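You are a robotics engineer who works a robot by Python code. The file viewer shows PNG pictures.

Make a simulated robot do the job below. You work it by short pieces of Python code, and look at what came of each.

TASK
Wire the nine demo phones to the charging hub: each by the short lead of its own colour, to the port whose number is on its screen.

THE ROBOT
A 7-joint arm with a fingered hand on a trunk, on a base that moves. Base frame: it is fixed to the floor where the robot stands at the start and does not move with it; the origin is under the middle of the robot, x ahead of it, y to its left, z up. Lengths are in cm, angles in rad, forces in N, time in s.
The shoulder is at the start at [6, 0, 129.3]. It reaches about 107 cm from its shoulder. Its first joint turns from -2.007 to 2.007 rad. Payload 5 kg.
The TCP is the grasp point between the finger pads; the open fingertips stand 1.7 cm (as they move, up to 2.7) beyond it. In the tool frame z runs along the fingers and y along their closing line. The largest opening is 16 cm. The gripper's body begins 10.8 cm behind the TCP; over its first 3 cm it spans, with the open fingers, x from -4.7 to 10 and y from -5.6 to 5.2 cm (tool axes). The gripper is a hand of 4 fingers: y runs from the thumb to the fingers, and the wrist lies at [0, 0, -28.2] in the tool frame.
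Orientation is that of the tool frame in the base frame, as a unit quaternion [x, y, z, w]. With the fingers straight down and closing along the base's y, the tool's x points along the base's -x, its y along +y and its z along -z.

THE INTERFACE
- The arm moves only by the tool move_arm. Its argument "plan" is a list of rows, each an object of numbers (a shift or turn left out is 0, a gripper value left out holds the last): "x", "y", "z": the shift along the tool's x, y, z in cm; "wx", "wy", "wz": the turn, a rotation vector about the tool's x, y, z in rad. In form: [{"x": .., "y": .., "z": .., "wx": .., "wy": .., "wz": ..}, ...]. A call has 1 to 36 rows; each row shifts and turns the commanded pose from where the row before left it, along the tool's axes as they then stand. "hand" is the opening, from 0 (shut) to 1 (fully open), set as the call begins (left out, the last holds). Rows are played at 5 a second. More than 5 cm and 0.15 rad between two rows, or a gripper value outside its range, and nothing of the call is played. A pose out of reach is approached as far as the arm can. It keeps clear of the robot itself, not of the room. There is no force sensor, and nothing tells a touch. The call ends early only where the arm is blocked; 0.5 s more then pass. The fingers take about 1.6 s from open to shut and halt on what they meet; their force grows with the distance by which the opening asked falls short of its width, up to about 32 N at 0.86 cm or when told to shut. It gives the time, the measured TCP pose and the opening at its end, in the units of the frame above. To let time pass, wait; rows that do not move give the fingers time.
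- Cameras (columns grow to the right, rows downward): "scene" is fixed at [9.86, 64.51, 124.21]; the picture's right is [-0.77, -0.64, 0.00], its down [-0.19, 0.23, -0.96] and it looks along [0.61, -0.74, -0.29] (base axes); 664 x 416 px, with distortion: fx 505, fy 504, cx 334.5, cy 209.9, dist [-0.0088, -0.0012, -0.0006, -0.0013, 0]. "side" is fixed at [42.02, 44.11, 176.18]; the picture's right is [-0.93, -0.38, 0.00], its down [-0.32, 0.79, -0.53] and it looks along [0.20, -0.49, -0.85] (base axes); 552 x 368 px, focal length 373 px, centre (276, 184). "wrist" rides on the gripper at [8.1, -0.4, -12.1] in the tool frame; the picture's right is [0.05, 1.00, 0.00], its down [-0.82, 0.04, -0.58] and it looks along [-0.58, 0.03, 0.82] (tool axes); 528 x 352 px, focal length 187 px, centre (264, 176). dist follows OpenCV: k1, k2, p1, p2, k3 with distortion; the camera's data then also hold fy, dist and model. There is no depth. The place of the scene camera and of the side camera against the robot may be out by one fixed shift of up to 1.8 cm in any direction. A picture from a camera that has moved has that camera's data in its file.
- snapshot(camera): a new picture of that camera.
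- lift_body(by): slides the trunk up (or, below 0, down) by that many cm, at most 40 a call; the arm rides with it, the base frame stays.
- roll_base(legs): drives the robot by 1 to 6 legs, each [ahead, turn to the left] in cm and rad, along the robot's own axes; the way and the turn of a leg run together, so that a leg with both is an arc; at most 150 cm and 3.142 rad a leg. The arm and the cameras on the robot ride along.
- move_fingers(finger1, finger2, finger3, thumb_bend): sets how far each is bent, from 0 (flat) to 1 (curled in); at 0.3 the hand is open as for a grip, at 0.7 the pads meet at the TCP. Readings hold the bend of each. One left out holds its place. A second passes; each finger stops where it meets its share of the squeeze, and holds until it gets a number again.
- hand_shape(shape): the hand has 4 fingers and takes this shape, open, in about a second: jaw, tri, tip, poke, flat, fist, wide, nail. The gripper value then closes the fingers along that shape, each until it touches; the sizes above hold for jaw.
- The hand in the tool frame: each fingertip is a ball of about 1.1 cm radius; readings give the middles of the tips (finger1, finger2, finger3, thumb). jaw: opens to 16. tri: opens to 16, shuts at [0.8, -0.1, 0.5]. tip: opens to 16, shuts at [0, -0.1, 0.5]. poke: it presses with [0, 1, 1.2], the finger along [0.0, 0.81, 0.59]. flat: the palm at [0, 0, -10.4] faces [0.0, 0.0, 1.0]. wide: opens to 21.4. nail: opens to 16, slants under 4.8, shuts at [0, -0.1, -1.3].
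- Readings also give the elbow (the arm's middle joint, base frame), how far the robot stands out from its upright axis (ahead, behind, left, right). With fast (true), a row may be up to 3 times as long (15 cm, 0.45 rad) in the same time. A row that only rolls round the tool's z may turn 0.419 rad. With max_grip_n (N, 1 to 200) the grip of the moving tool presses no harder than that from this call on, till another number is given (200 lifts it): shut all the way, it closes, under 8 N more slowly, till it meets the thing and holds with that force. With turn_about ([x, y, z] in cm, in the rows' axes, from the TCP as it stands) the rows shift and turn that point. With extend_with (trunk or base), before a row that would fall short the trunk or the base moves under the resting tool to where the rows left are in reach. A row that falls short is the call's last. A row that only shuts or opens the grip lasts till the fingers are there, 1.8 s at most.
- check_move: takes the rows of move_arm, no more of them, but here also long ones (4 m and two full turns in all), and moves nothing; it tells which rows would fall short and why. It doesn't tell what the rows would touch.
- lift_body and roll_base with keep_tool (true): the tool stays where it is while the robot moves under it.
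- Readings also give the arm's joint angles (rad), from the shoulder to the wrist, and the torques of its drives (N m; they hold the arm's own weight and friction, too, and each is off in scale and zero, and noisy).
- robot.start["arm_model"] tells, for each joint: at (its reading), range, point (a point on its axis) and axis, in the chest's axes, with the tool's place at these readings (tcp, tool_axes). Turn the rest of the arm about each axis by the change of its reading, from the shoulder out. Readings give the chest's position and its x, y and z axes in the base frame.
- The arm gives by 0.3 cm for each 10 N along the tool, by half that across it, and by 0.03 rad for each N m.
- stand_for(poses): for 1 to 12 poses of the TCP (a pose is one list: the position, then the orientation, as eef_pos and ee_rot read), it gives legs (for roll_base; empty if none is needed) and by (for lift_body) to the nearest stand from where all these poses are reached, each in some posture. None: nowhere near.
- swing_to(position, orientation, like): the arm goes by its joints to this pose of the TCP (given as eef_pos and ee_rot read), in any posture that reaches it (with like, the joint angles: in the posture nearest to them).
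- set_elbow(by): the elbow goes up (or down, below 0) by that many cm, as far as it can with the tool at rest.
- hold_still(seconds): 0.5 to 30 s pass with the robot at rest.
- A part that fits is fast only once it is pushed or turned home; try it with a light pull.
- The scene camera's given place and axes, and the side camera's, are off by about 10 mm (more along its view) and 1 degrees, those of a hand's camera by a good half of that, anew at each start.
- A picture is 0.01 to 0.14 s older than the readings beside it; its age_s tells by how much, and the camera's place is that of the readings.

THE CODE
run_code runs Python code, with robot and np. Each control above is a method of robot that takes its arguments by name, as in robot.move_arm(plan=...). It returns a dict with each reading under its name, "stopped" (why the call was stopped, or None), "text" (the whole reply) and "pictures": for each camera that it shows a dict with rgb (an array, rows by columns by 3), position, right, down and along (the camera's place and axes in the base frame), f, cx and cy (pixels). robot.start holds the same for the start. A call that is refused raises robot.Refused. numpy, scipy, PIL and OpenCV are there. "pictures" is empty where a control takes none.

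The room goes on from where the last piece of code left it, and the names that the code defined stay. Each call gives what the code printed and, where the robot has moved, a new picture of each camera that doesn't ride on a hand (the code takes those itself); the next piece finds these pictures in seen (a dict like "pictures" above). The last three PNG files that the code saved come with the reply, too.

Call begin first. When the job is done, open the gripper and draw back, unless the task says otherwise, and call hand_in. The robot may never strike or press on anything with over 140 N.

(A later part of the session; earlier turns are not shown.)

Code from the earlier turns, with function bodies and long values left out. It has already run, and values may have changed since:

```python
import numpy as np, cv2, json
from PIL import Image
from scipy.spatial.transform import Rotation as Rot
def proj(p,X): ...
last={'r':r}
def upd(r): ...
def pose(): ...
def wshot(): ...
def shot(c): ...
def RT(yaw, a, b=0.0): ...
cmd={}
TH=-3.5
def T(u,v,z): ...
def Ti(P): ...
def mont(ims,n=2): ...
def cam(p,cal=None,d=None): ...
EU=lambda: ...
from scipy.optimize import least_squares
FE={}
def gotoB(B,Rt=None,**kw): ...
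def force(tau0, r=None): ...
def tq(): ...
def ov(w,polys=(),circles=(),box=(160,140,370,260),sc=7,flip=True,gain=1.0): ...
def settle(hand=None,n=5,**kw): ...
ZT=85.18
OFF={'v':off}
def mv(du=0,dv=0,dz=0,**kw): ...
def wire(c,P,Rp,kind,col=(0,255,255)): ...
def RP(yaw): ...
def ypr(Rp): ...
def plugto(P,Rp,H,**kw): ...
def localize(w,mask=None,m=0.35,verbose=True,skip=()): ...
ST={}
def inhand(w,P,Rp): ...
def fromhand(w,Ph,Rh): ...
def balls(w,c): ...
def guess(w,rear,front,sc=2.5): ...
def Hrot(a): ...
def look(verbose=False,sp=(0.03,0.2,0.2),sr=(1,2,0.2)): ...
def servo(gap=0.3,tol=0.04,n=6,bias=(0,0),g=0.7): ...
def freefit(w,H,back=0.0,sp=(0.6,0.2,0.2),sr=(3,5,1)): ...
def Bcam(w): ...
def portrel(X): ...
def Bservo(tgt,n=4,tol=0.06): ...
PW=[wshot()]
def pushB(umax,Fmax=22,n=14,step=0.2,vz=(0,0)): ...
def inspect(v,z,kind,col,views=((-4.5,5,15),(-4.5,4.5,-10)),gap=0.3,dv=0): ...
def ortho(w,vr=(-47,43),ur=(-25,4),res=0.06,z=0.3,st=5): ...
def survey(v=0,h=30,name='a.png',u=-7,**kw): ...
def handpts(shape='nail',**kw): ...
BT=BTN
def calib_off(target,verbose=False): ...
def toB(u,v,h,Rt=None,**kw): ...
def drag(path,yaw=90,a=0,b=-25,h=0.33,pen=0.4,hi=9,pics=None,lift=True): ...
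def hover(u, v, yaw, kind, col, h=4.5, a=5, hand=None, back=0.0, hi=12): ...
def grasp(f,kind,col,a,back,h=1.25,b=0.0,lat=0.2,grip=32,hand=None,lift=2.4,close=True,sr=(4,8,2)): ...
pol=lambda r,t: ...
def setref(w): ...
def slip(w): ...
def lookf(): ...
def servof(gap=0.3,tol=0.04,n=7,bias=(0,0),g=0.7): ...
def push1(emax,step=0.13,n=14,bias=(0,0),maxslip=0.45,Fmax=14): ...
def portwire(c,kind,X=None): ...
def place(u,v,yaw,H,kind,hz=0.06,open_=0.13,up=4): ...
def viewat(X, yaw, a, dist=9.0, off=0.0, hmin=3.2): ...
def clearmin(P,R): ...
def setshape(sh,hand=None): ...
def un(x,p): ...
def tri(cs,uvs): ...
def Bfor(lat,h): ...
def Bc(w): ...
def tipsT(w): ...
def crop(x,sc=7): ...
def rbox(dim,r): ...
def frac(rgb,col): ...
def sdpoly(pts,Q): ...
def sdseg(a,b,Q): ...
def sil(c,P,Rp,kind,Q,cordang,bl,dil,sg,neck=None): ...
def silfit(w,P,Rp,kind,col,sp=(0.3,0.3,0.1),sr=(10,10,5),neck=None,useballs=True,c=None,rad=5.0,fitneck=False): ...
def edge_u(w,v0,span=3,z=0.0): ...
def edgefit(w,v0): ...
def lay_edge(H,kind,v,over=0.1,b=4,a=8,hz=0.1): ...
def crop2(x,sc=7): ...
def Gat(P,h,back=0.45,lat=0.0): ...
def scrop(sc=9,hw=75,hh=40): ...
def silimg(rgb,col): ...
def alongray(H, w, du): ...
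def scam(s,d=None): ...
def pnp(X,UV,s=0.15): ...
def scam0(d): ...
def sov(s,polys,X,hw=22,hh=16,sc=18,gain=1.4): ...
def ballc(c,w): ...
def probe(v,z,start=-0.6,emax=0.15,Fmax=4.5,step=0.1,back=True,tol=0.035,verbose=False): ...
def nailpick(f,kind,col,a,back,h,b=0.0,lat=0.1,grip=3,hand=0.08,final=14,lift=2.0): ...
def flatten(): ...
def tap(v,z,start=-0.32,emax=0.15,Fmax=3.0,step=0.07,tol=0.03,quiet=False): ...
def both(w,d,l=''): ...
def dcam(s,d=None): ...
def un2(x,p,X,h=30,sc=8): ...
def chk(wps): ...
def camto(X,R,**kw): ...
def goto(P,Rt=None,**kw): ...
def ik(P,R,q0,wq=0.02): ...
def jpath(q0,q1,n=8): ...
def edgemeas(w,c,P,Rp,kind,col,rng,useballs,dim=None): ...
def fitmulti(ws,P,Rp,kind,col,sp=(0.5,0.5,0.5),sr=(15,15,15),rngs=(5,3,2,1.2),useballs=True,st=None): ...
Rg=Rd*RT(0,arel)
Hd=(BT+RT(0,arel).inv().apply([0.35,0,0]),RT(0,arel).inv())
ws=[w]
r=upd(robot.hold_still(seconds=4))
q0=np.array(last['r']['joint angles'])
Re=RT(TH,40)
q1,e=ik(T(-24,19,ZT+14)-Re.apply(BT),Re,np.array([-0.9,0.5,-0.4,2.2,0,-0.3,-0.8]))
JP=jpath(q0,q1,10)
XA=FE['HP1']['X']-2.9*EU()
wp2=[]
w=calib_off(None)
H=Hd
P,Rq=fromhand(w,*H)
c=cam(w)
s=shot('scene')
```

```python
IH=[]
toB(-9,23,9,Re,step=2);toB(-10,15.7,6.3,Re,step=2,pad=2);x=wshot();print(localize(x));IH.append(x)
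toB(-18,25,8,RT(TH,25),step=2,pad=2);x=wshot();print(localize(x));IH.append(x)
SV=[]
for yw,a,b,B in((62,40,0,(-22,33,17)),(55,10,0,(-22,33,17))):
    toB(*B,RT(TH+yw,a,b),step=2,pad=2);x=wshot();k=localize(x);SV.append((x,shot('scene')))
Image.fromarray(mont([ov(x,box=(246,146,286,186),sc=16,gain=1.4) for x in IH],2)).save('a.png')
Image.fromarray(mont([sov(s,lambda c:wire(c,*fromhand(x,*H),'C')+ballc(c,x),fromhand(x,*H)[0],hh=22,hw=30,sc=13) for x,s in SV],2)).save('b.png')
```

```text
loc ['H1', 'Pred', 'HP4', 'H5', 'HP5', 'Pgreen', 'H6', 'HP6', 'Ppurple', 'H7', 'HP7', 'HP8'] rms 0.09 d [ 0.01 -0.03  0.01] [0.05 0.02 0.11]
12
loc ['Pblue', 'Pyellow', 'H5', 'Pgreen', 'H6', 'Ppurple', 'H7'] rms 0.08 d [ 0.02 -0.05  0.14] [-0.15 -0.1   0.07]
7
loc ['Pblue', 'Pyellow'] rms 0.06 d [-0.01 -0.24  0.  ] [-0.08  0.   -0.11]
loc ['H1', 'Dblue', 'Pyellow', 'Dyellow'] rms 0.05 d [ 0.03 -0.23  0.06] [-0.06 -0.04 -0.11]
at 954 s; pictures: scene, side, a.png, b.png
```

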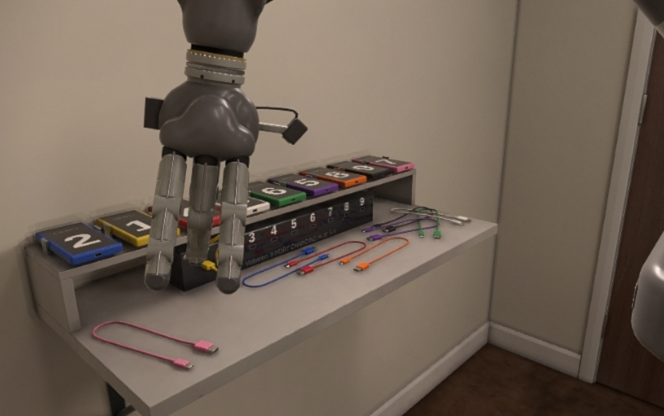

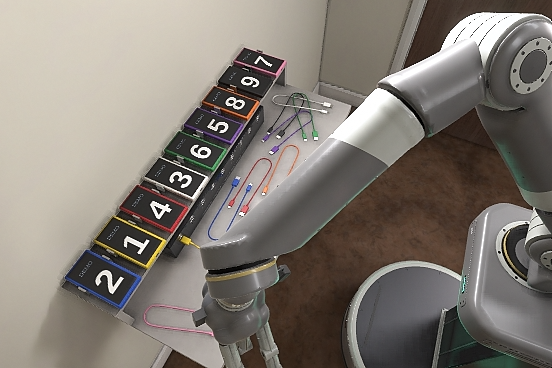

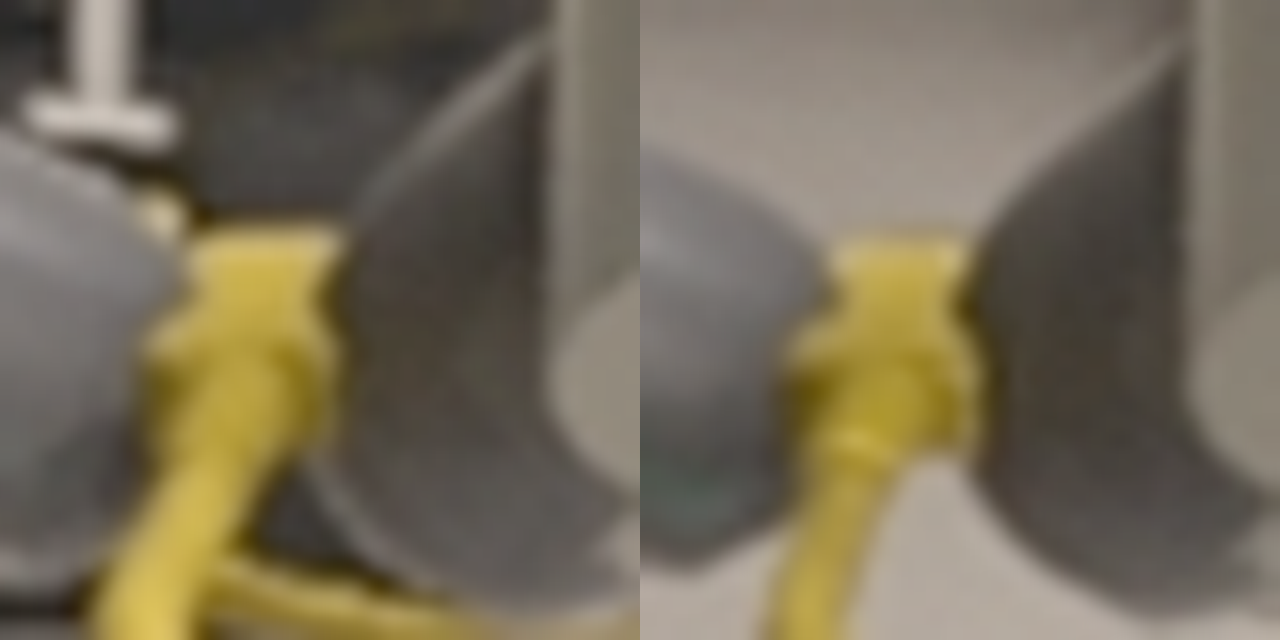

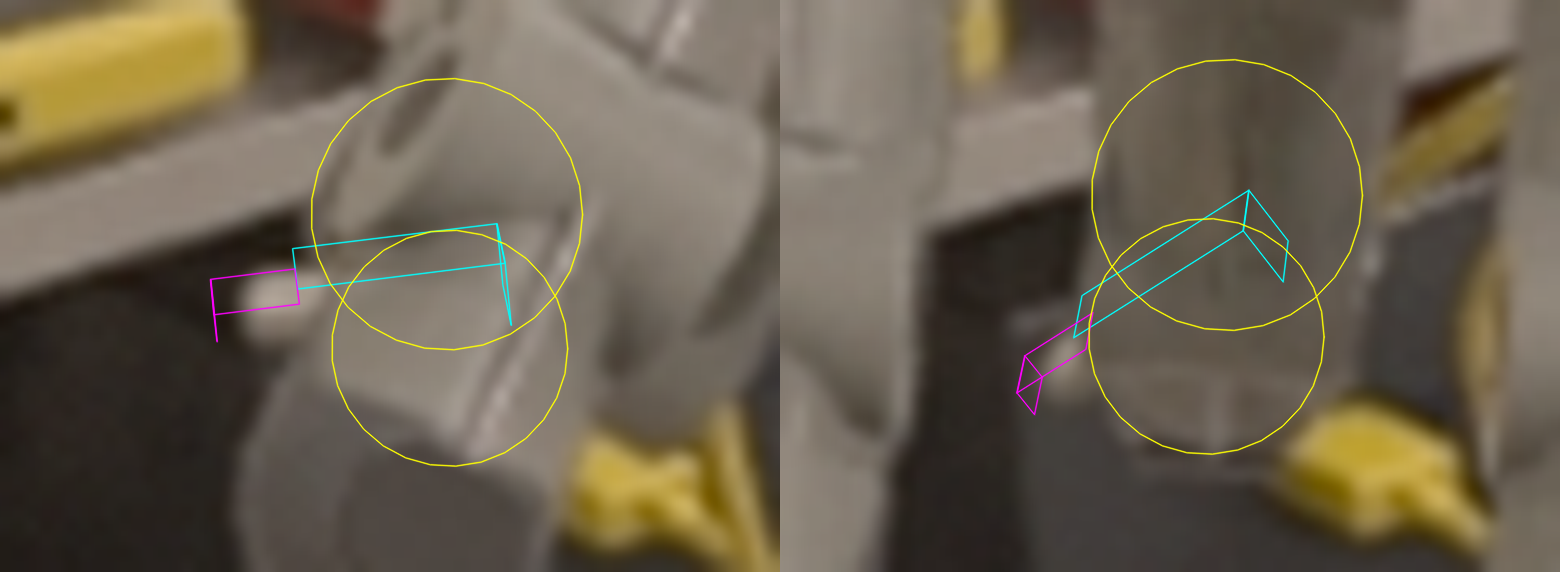

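```python
def kpfit(x,H0,obs,sig=(0.15,0.3,0.3,8,8,8),extra=None):
    # obs: (point in plug frame, pixel u or None, pixel v or None, sigma)
    c=cam(x);P0,R0=fromhand(x,*H0);sg=np.array(list(sig[:3])+list(np.radians(sig[3:])))
    get=lambda y:(P0+R0.apply(y[:3]*sg[:3]),R0*Rot.from_rotvec(y[3:]*sg[3:]))
    def f(y):
        P,R=get(y);out=[]
        for p,u,v,s_ in obs:
            q=proj(c,P+R.apply(p))
            if u is not None: out.append((q[0]-u)/s_)
            if v is not None: out.append((q[1]-v)/s_)
        return np.concatenate([out,y])
    so=least_squares(f,np.zeros(6));print('kp res',so.fun[:-6].round(1),'d',so.x[:3]*sg[:3],np.degrees(so.x[3:]*sg[3:]));return inhand(x,*get(so.x))
Z=lambda x,y:(None if x is None else 286-x/16,None if y is None else 186-y/16)
H0=(Hd[0]+Hd[1].apply([-0.24,0,0]),Hd[1])
obs=[((-0.86,0,0),*Z(243,404),0.25),((-1.66,0,0),*Z(218,455),0.4),((0.82,0.3,0.28),*Z(None,238),0.25),((0.82,-0.3,0.28),*Z(None,232),0.25),((-0.84,0.3,0.27),*Z(None,360),0.5),((-0.84,-0.3,0.27),*Z(None,352),0.5),((-0.84,-0.33,-0.28),*Z(None,455),0.3)]
H=kpfit(IH[1],H0,obs,sig=(0.05,0.3,0.3,8,8,8))
Rf=RT(TH+140,35);chk([(T(-22,33,ZT+17),RT(TH+100,25)),(T(-22,33,ZT+17),Rf)]);print(last['r']['joint angles'])
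Image.fromarray(np.hstack([ov(IH[1],wire(cam(IH[1]),*fromhand(IH[1],*H),'C'),box=(246,146,286,186),sc=14,gain=1.4)]+[sov(s,lambda c:wire(c,*fromhand(x,*H),'C'),fromhand(x,*H)[0],hh=20,hw=24,sc=14) for x,s in SV[:1]])).save('a.png')
```

```text
kp res [ 0.   0.5 -0.1 -1.9 -0.1 -0.6  1.3  0.7  0.5] d [0.   0.18 0.09] [-5.61 -1.98 -3.16]
4 would fall short: row 4 (row 4: joint 7 at its end (1 is at the shoulder); short by 0.1 cm and 0.349 rad; another posture of the arm reaches the last pose; with extend_with the robot looks for a place from which the rows are in reach)
fingertips at the last pose, as now bent (base frame): [[50.2, 22.6, 102.1], [55.2, 33.3, 102.0], [46.7, 26.2, 105.5], [57.2, 35.2, 102.3]]
[0.129, 0.675, 0.983, 1.676, -0.948, 1.122, -1.737]
at 954 s; pictures: scene, side, a.png
```

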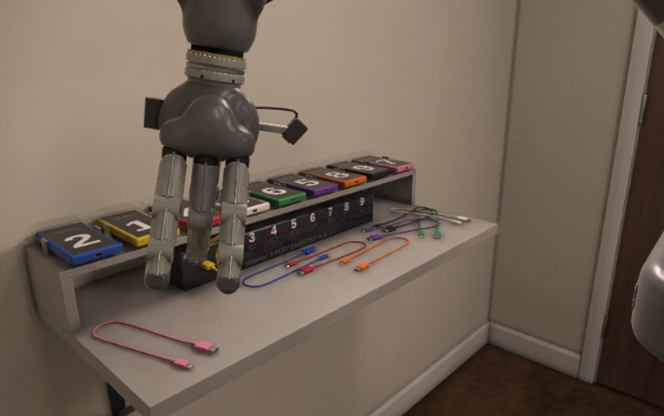

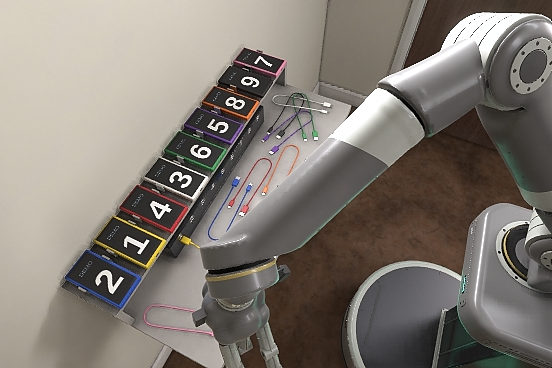

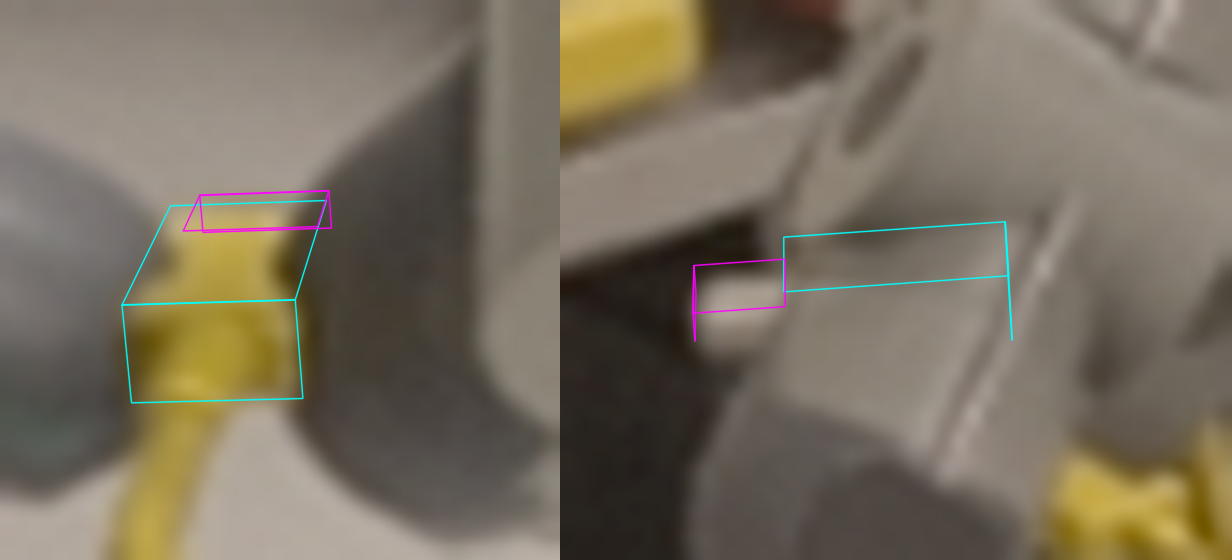

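```python
toB(-22,33,17,RT(TH+90,25),rstep=0.1);toB(-22,33,17,RT(TH+116,42),rstep=0.1,pad=2);x=wshot();print(localize(x),last['r']['joint angles']);s=shot('scene');SV.append((x,s))
P,Rq=fromhand(x,*H)
Image.fromarray(np.hstack([sov(s,lambda c:[],P,hh=22,hw=28,sc=14),sov(s,lambda c:wire(c,P,Rq,'C')+ballc(c,x),P,hh=22,hw=28,sc=14)])).save('a.png')
```

```text
no features
0 [0.529, 1.358, 1.557, 1.58, -1.117, 1.344, -3.011]
at 958 s; pictures: scene, side, a.png
```

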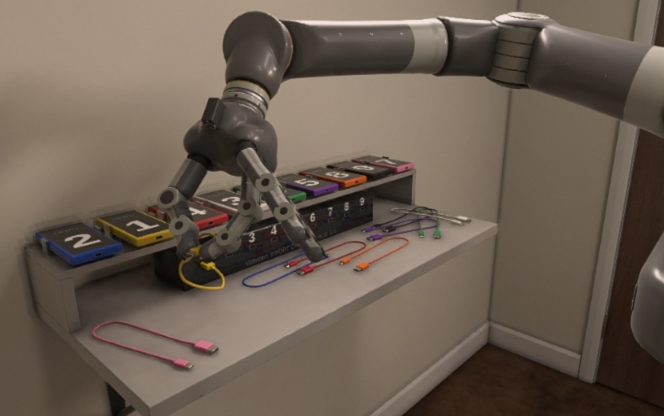

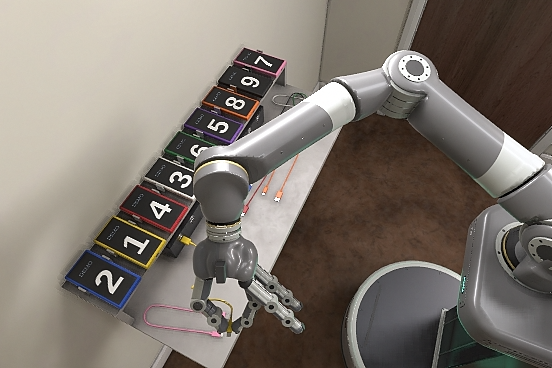

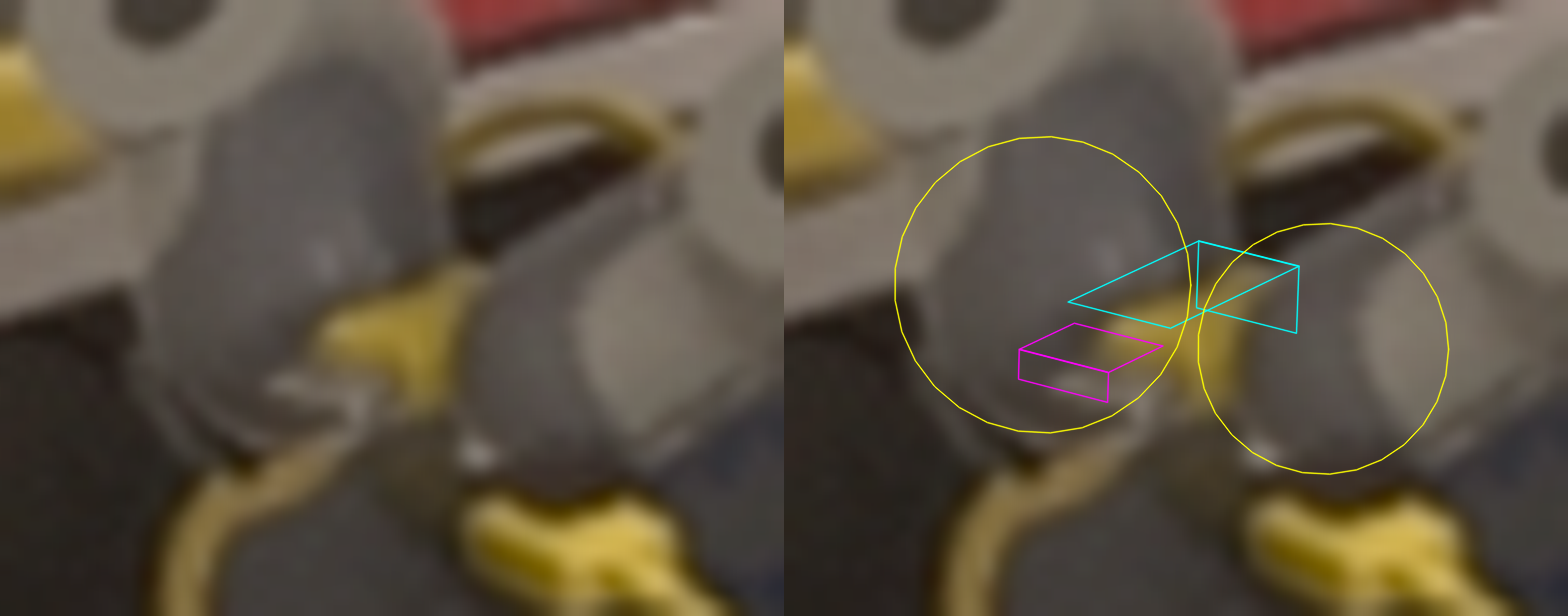

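```python
toB(-22,31,16,RT(TH+70,30),rstep=0.1);Rt=RP(0)*H[1].inv();toB(-14,25,13,Rt,step=2,rstep=0.1);print(last['r']['joint angles'])
ST['H']=H;plugto(ST['port']-(1.56+2.0)*EU(),RP(0),H,step=2,pad=1);w=calib_off(None);w,e=lookf();setref(w);print(e,ST['nloc'],ypr(ST['f'][1]),tipsT(w))
im0=ov(w,wire(cam(w),*ST['f'][:2],'C')+portwire(cam(w),'C'),box=(246,146,286,186),sc=12,gain=1.4)
log=tap(1.5,0.05,start=-0.5,step=0.09,emax=0.4);mv(-0.5,0,0)
d0=log[-1,0]
log=tap(0,0.03,start=d0-0.3,emax=d0+0.25)
Image.fromarray(np.hstack([im0,ov(ST['wc'],wire(cam(ST['wc']),*ST['f'][:2],'C')+portwire(cam(ST['wc']),'C'),box=(246,146,286,186),sc=12,gain=1.4)])).save('a.png');print(log.round(2).tolist())
```

```text
[0.347, 0.719, 1.091, 2.063, -1.998, 0.927, 0.084]
[-1.92 -0.12  0.3 ] 8 [ 0.04  0.19 -0.39] [[-6.7, 37.89, 11.75], [-2.37, 26.79, 10.83], [-1.85, 37.67, 15.37], [-2.39, 24.11, 10.78]]
tap 1.50 0.05 -> depth -0.14 at v 1.56 z 0.01 F 3.8 slip 0.04 [-0.59, -0.54, -0.38, -0.33, -0.3, -0.22, -0.15, -0.1, -0.14]
tap 0.00 0.03 -> depth -0.18 at v -0.04 z 0.09 F 1.0 slip 0.02 [-0.4, -0.36, -0.28, -0.17, -0.19, -0.18]
[[-0.4, 0.1, -0.07, 0.59, -0.02], [-0.36, 0.05, -0.04, 1.79, -0.0], [-0.28, 0.01, -0.02, 0.13, -0.06], [-0.17, -0.04, 0.14, 1.17, -0.03], [-0.19, -0.0, 0.13, 2.21, -0.01], [-0.18, -0.04, 0.09, 1.01, 0.02]]
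at 979 s; pictures: scene, side, a.png
```

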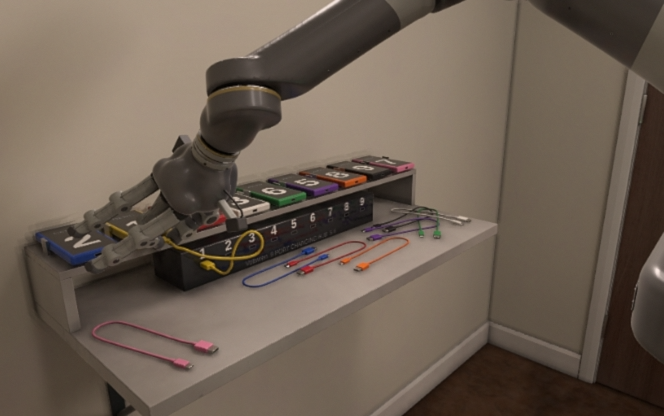

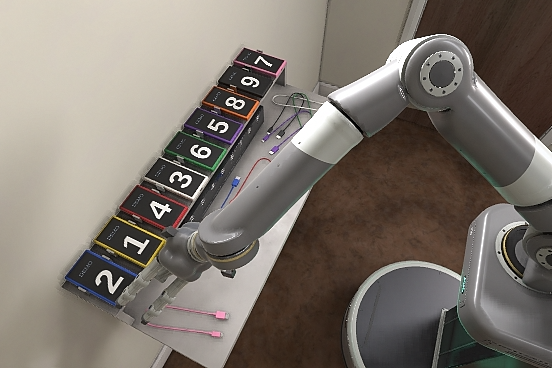

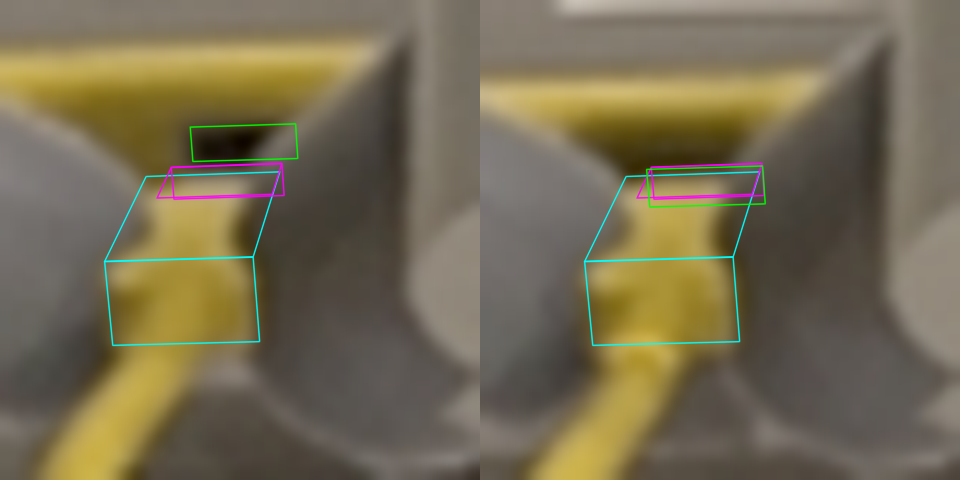

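```python
def stroke(tgt,L=0.9,n=6,tol=0.025,verbose=True):
    # repeat the same straight approach, correcting only at its start
    tgt=np.array(tgt,float);w,e=lookf();d=tgt-e;best=None
    for i in range(n):
        mv(d[0]-L,d[1],d[2],step=1.0);mv(L,0,0,step=0.3,pad=1);w,e=lookf();d=tgt-e
        if verbose: print('  stroke',e.round(3),ST['nloc'])
        if np.abs(d[1:]).max()<tol and abs(d[0])<0.1: return True
        d=d*np.array([0.7,0.8,0.8])
    return False
def push2(emax,step=0.12,n=10,Fmax=12,maxslip=0.3):
    t0=tq();PW.clear();PW.append(ST['w']);ST['t0']=t0
    for i in range(n):
        mv(step,0,0);w,e=lookf();s_=slip(w);F=force(t0);PW.append(w)
        print(i,'e',e,'slip px',s_,'F',F,ST['nloc'])
        if e[0]>emax or F[0]>Fmax or not abs(s_[1]/ST['pxcm'])<maxslip: break
    Image.fromarray(mont([ov(x,portwire(cam(x),ST['kind']),box=(246,146,286,186),sc=8,gain=1.4) for x in PW[-5:]],5)).save('a.png')
stroke((-0.27,0,0.02));setref(ST['w']);push2(0.6,Fmax=9)
```

```text
stroke [-0.16  0.08 -0.05] 8
  stroke [-0.25  0.03  0.  ] 8
0 e [-0.23  0.07  0.04] slip px [-0.07 -0.02  0.97] F [ 2.58 -0.    0.03] 8
1 e [-0.13  0.    0.06] slip px [ 0.01 -0.16  0.98] F [ 3.68  0.79 -0.26] 8
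2 e [-0.06 -0.01  0.08] slip px [ 0.03 -0.11  0.97] F [ 4.05 -0.3   0.83] 8
3 e [0.06 0.   0.08] slip px [ 0.03 -0.14  0.98] F [ 5.73 -0.27  2.46] 8
4 e [ 0.06 -0.02  0.09] slip px [ 0.05 -0.04  1.  ] F [8.59 1.26 0.1 ] 8
5 e [ 0.16 -0.02  0.03] slip px [ 0.14 -0.57  0.97] F [ 8.22 -0.52  2.47] 8
6 e [ 0.21 -0.01  0.03] slip px [ 0.14 -0.52  0.96] F [9.79 0.65 0.79] 8
at 986 s; pictures: scene, side, a.png
```

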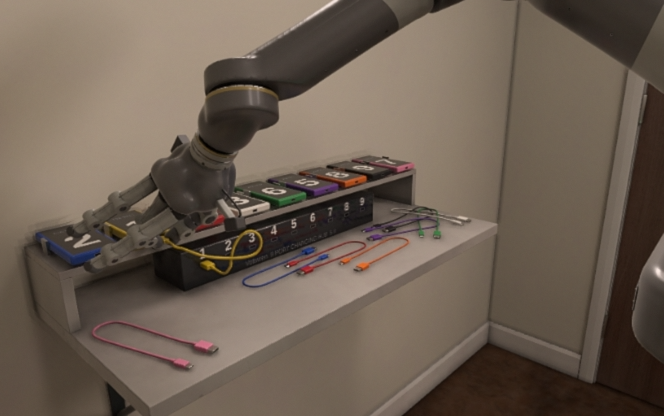

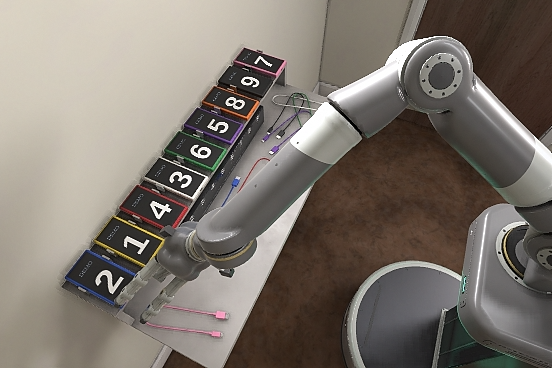

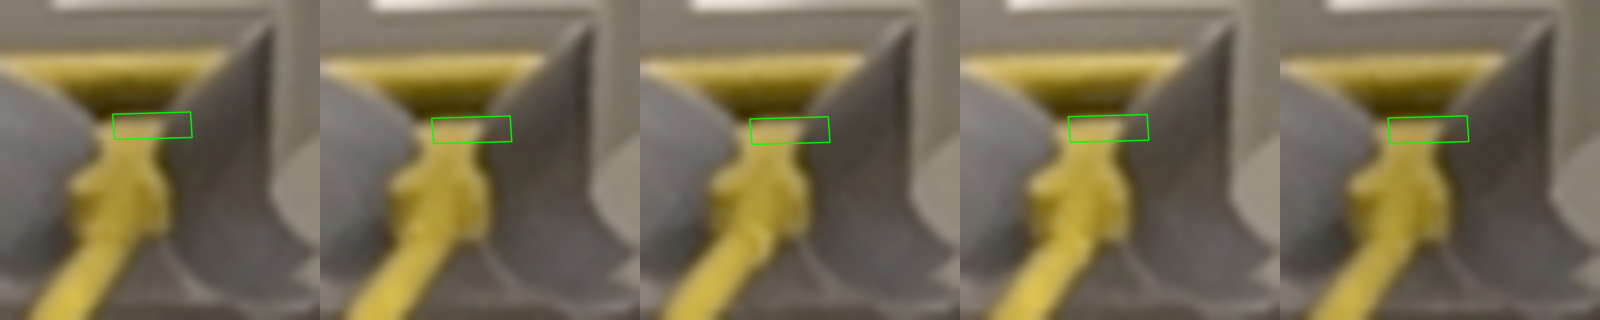

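```python
ims=[both(ST['w'],0.25)]
t0=ST['t0']
for i in range(3):
    mv(0.1,0,-0.02);w,e=lookf();print('e',e,slip(w),force(t0),last['r']['fingertips'][1],last['r']['fingertips'][3])
    if force(t0)[0]>14 or e[0]>0.36: break
ims.append(both(w,0.25));Image.fromarray(np.vstack(ims)).save('a.png')
```

```text
e [ 0.22 -0.02  0.05] [ 0.04 -0.32  0.98] [11.85  0.63  0.65] [0.0, 1.35, 0.57] [0.01, -1.32, 0.32]
e [ 0.29 -0.02  0.04] [-0.02 -0.36  0.95] [15.39  0.28 -0.27] [0.0, 1.35, 0.57] [0.01, -1.32, 0.32]
at 987 s; pictures: scene, side, a.png
```

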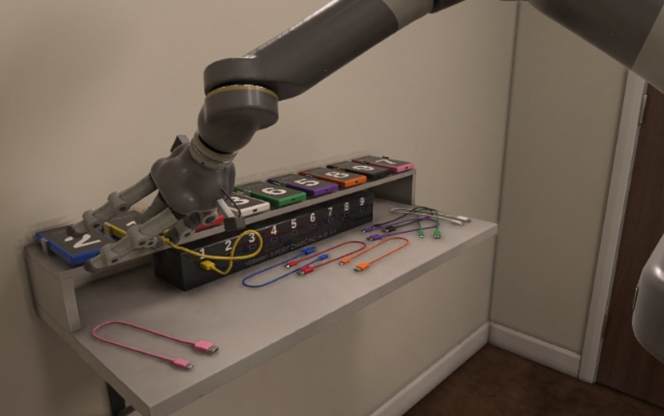

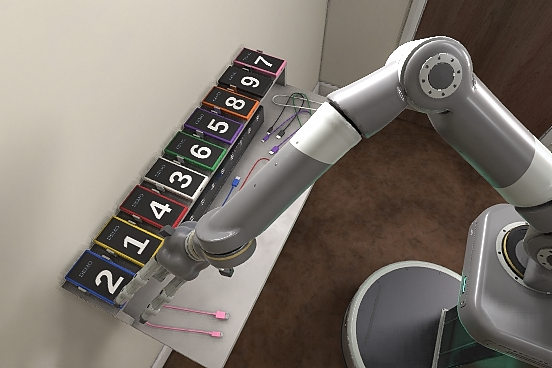

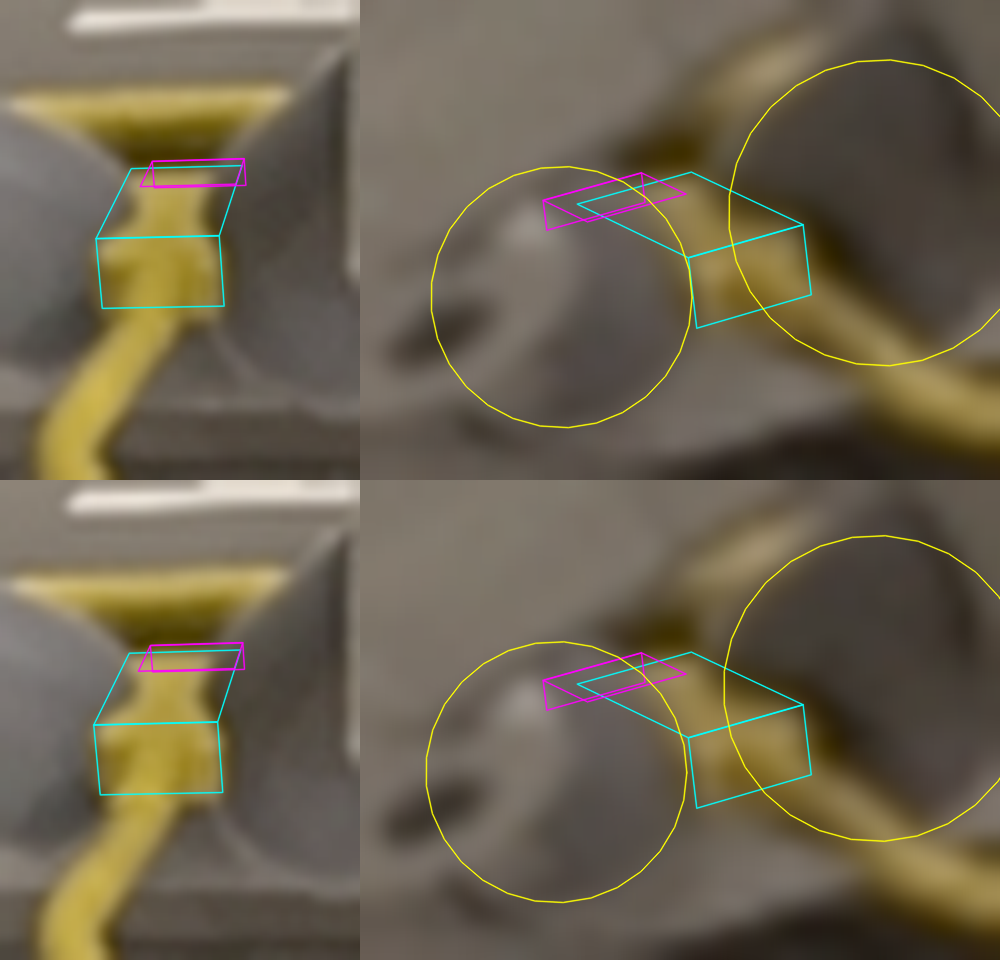

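```python
for i in range(5):
    mv(-0.12,0,0);w,e=lookf();F=force(t0);print(e,F)
    if F[0]<1.5: break
settle(0.12,max_grip_n=32);w1=wshot();localize(w1,skip=ST['skip'],verbose=False);ims=[both(w1,0.25)]
mv(-0.8,0,0,step=0.4,pad=1);w2=wshot();localize(w2,skip=ST['skip'],verbose=False);ims.append(both(w2,0.25));print(portrel(Bcam(w2)))
Image.fromarray(np.vstack(ims)).save('a.png')
```

```text
[ 0.31 -0.02  0.01] [12.1   1.08  1.15]
[ 0.29 -0.02  0.02] [ 6.94 -2.13  2.33]
[ 0.29 -0.04  0.04] [ 5.21 -1.17  0.94]
[ 0.28 -0.04  0.03] [ 2.48 -1.92  0.71]
[ 0.25 -0.04  0.02] [ 2.31 -0.03  0.21]
[-2.09 -0.22 -0.17]
at 992 s; pictures: scene, side, a.png
```

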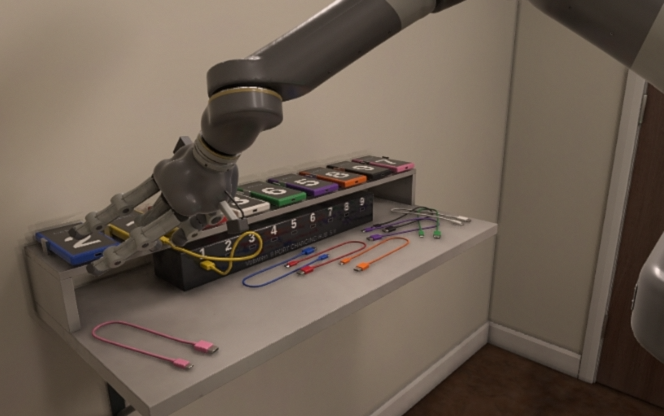

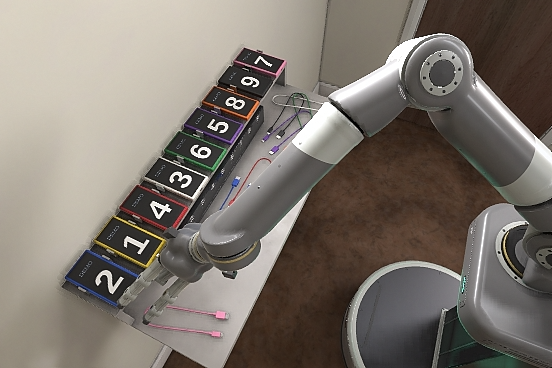

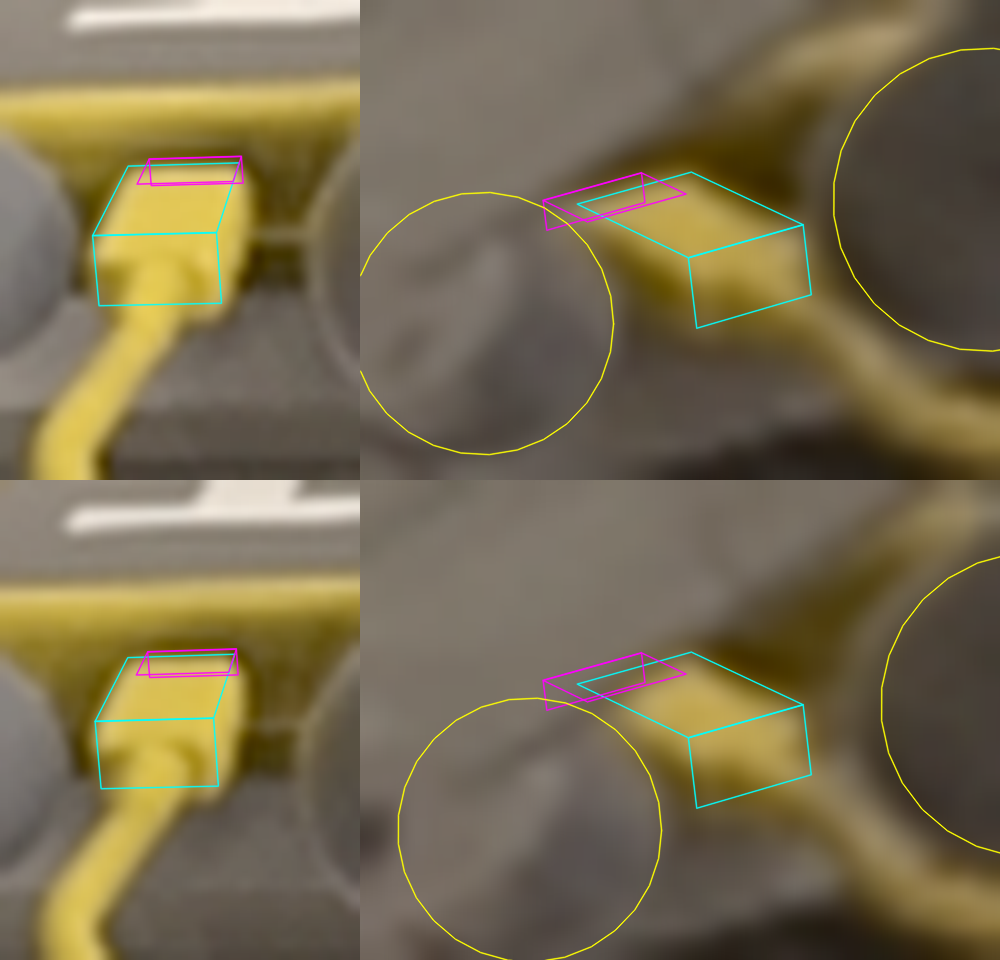

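```python
Bservo([-2.0,-0.14,-0.07],n=5,tol=0.05);t0=tq()
for g_ in(5,32): r=settle(0.0,max_grip_n=g_,n=8)
flatten();print(r['fingertips'],force(t0))
w=wshot();localize(w,skip=ST['skip'],verbose=False);b0=portrel(Bcam(w));print('B',b0);ims=[both(w,0.25)]
ST['t0']=t0;PW.clear()
for i in range(14):
    mv(0.12,0,0);w=wshot();k=localize(w,skip=ST['skip'],verbose=False);F=force(t0);b=portrel(Bcam(w));PW.append(w);print(i,'B',b,k,'F',F)
    if F[0]>18 or b[0]>-1.3: break
ims.append(both(w,0.6));Image.fromarray(np.vstack(ims)).save('a.png')
```

```text
B [-2.09 -0.22 -0.17] 7
B [-2.15 -0.21 -0.14] 7
B [-2.06 -0.1  -0.12] 7
B [-2.08 -0.14 -0.05] 7
  idle [3.0, 12.65, -1.59] [-2.99, 12.6, -1.62]
[[3.0, 9.55, 0.46], [-0.02, 1.33, 0.61], [-3.01, 10.53, 0.14], [-0.03, -1.43, 0.39]] [-0.63 -0.93 -0.03]
B [-2.   -0.05 -0.01]
0 B [-2.   -0.05 -0.01] 8 F [ 1.51 -1.17  0.86]
1 B [-1.98 -0.04  0.03] 7 F [ 4.24 -1.01  1.28]
2 B [-1.95 -0.05  0.06] 7 F [ 5.08 -0.04  1.37]
3 B [-1.94 -0.    0.05] 7 F [ 9.36  2.39 -0.9 ]
4 B [-1.91  0.03  0.05] 7 F [9.64 0.69 1.61]
5 B [-1.9  -0.    0.07] 7 F [11.09  1.14  0.05]
6 B [-1.89  0.01  0.02] 7 F [14.76  2.36 -0.08]
7 B [-1.61  0.02  0.07] 7 F [9.37 1.06 0.97]
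8 B [-1.52  0.02  0.05] 7 F [10.48  0.42  1.26]
9 B [-1.51  0.02  0.06] 7 F [14.29  3.48  0.13]
10 B [-1.49  0.04  0.07] 7 F [16.21  1.77  0.7 ]
11 B [-1.46  0.02  0.07] 7 F [17.85  2.02  1.31]
Traceback (most recent call last):
  File "code145", line 7, in <module>
    mv(0.12,0,0);w=wshot();k=localize(w,skip=ST['skip'],verbose=False);F=force(t0);b=portrel(Bcam(w));PW.append(w);print(i,'B',b,k,'F',F)
    ~~^^^^^^^^^^
  File "code21", line 3, in mv
    def mv(du=0,dv=0,dz=0,**kw): return goto(cmd['P']+du*EU()+dv*EV()+dz*EZ,**kw)
                                        ~~~~^^^^^^^^^^^^^^^^^^^^^^^^^^^^^^^^^^^^^
  File "code130", line 5, in goto
    r=_goto1(P,Rt,**kw);p,R=pose()
  File "code81", line 21, in goto
    if d<min(-0.15,d0-0.02): raise RuntimeError('would touch %s %.2f at t=%.2f'%(k,d,t))
                             ^^^^^^^^^^^^^^^^^^^^^^^^^^^^^^^^^^^^^^^^^^^^^^^^^^^^^^^^^^^
RuntimeError: would touch thumb/phones -0.25 at t=1.00
at 1008 s; pictures: scene, side
```

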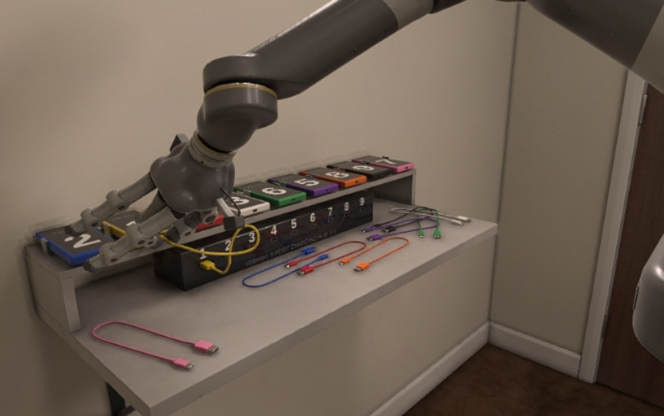

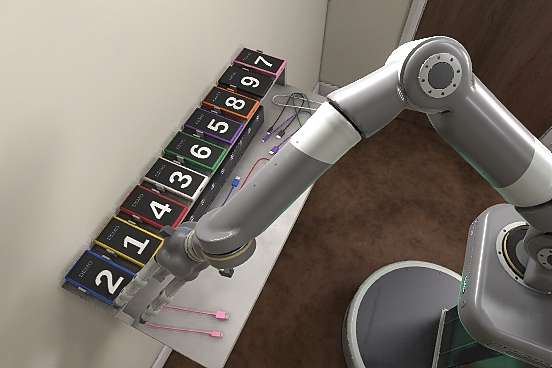

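```python
for i in range(14):
    mv(-0.15,0,0,check=False);w=wshot();k=localize(w,skip=ST['skip'],verbose=False);F=force(t0);b=portrel(Bcam(w));print(i,'B',b,k,'F',F)
    if F[0]<-5 or b[0]<-1.72: break
mv(0.25,0,0,check=False);settle(0.16,max_grip_n=32);mv(-1.0,0,0.3,step=0.5);mv(-1.5,0,3,step=1,pad=1)
out=inspect(25.7,95.7,'C','any',views=((-3.0,4.5,10),(-1.5,4.5,-8)),gap=0.1)
w=wshot();localize(w,skip=ST['skip'],verbose=False);Image.fromarray(both(w,0.62)).save('b.png')
```

```text
0 B [-1.44  0.03  0.07] 7 F [13.08  0.57  2.39]
1 B [-1.44  0.03  0.08] 7 F [13.8   2.22  1.48]
2 B [-1.47  0.03  0.09] 7 F [10.04  1.47 -0.04]
3 B [-1.48  0.03  0.06] 7 F [6.78 1.43 1.05]
4 B [-1.5   0.03  0.06] 7 F [ 4.4   0.82 -0.53]
5 B [-1.52  0.03  0.02] 7 F [ 1.85 -0.47  1.22]
6 B [-1.55  0.    0.04] 7 F [-4.7  -3.13  1.  ]
7 B [-1.59 -0.01 -0.02] 6 F [-9.08 -3.39  0.02]
 [ 0.3  25.66 95.76] [ 0.26  0.02 -1.95] rms 0.21 n 26 dx [ 0.02 -0.04  0.01 -1.95 -0.02  0.26]
  front of body rel. port [-0.08 -0.03  0.01]
 [ 0.34 25.67 95.76] [ 0.99  0.05 -1.96] rms 0.15 n 30 dx [ 0.06 -0.02  0.01 -1.96 -0.07  0.99]
  front of body rel. port [-0.04 -0.01  0.01]
at 1019 s; pictures: scene, side, a.png, b.png
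```

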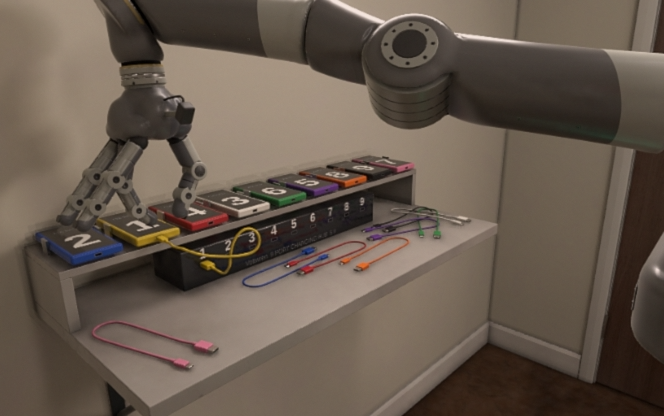

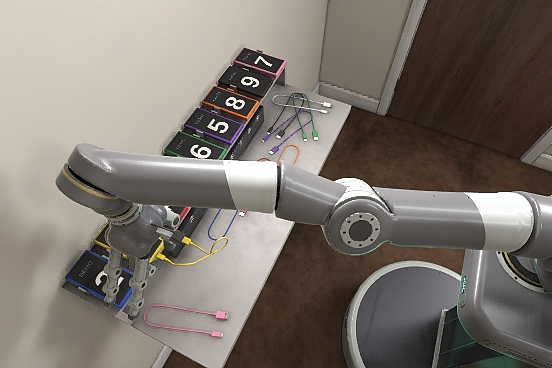

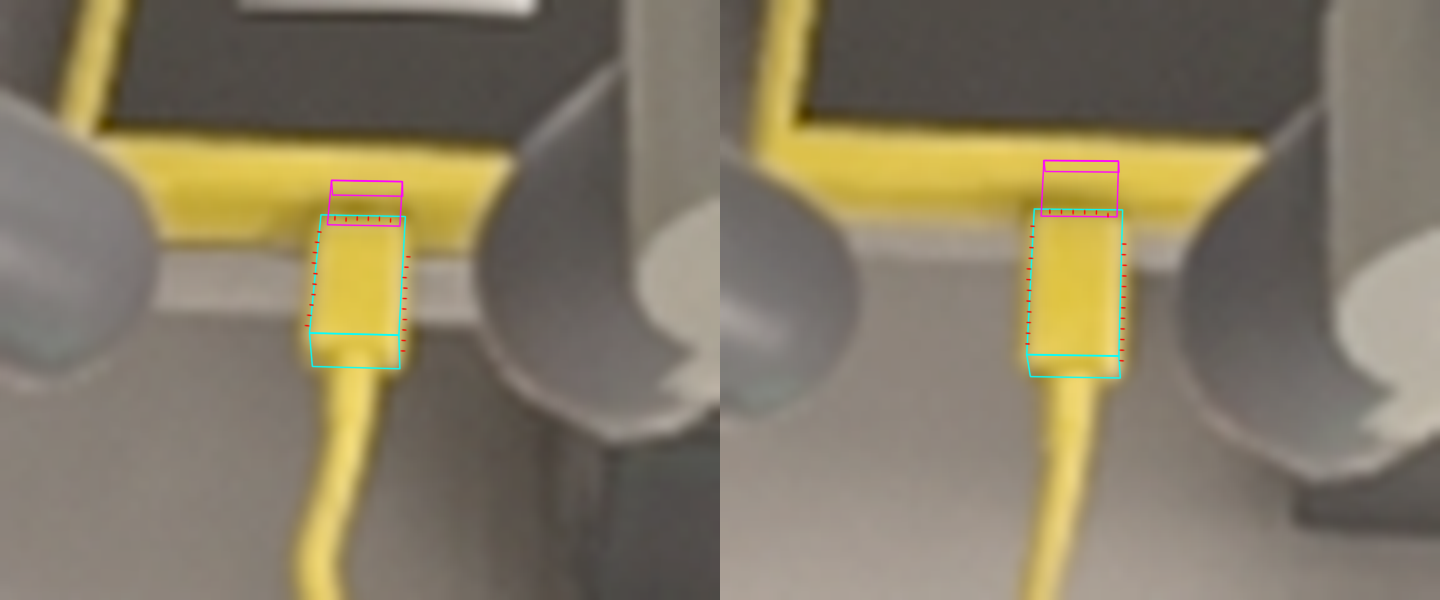

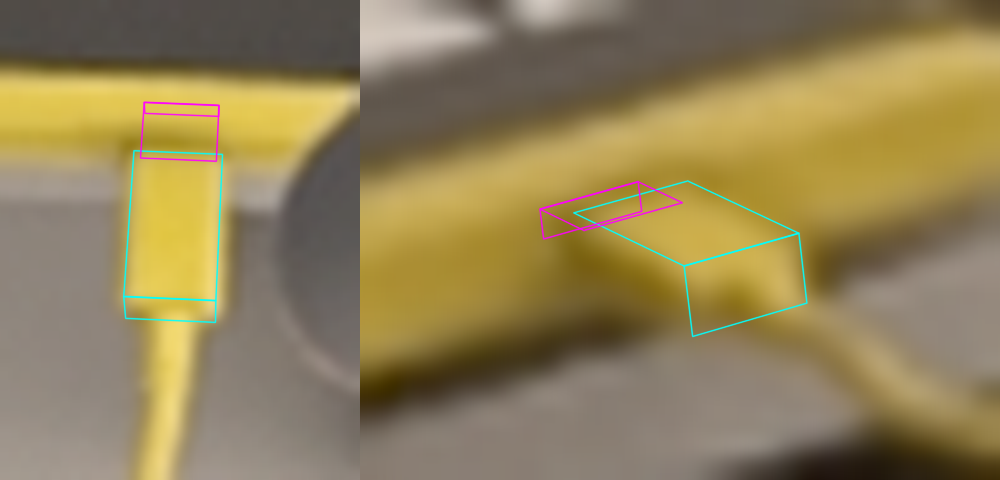

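```python
DONE={'HP1','Pyellow'}
mv(-3,0,6);toB(-12,15,26,RT(TH,0));print(last['r']['joint angles'],last['r']['elbow'])
r=upd(robot.set_elbow(by=25));print(r['joint angles'],r['elbow']);cmd['P'],cmd['R']=pose();OFF['v']=np.zeros(3)
setshape('nail',0.25)
w=survey(0,28,u=-6);print(last['r']['joint angles'])
Image.fromarray(shot('side')['rgb'][30:340,40:330]).resize((1015,1085),Image.LANCZOS).save('b.png')
```

```text
at [-13.02  15.26 111.27] err [-1.06  0.32 -0.18] rot err(deg) [-0.19 -2.52 -0.05] q [0.435, 0.723, 1.136, 1.44, -1.171, 1.625, -1.271]
[0.435, 0.723, 1.136, 1.44, -1.171, 1.625, -1.271] [31.5, -7.75, 143.32]
[0.024, 0.49, 0.422, 1.433, -0.641, 1.454, -1.504] [27.11, 1.22, 147.99]
[0.199, 0.623, 0.347, 1.162, -0.705, 1.663, -1.89]
at 1032 s; pictures: scene, side, a.png, b.png
```

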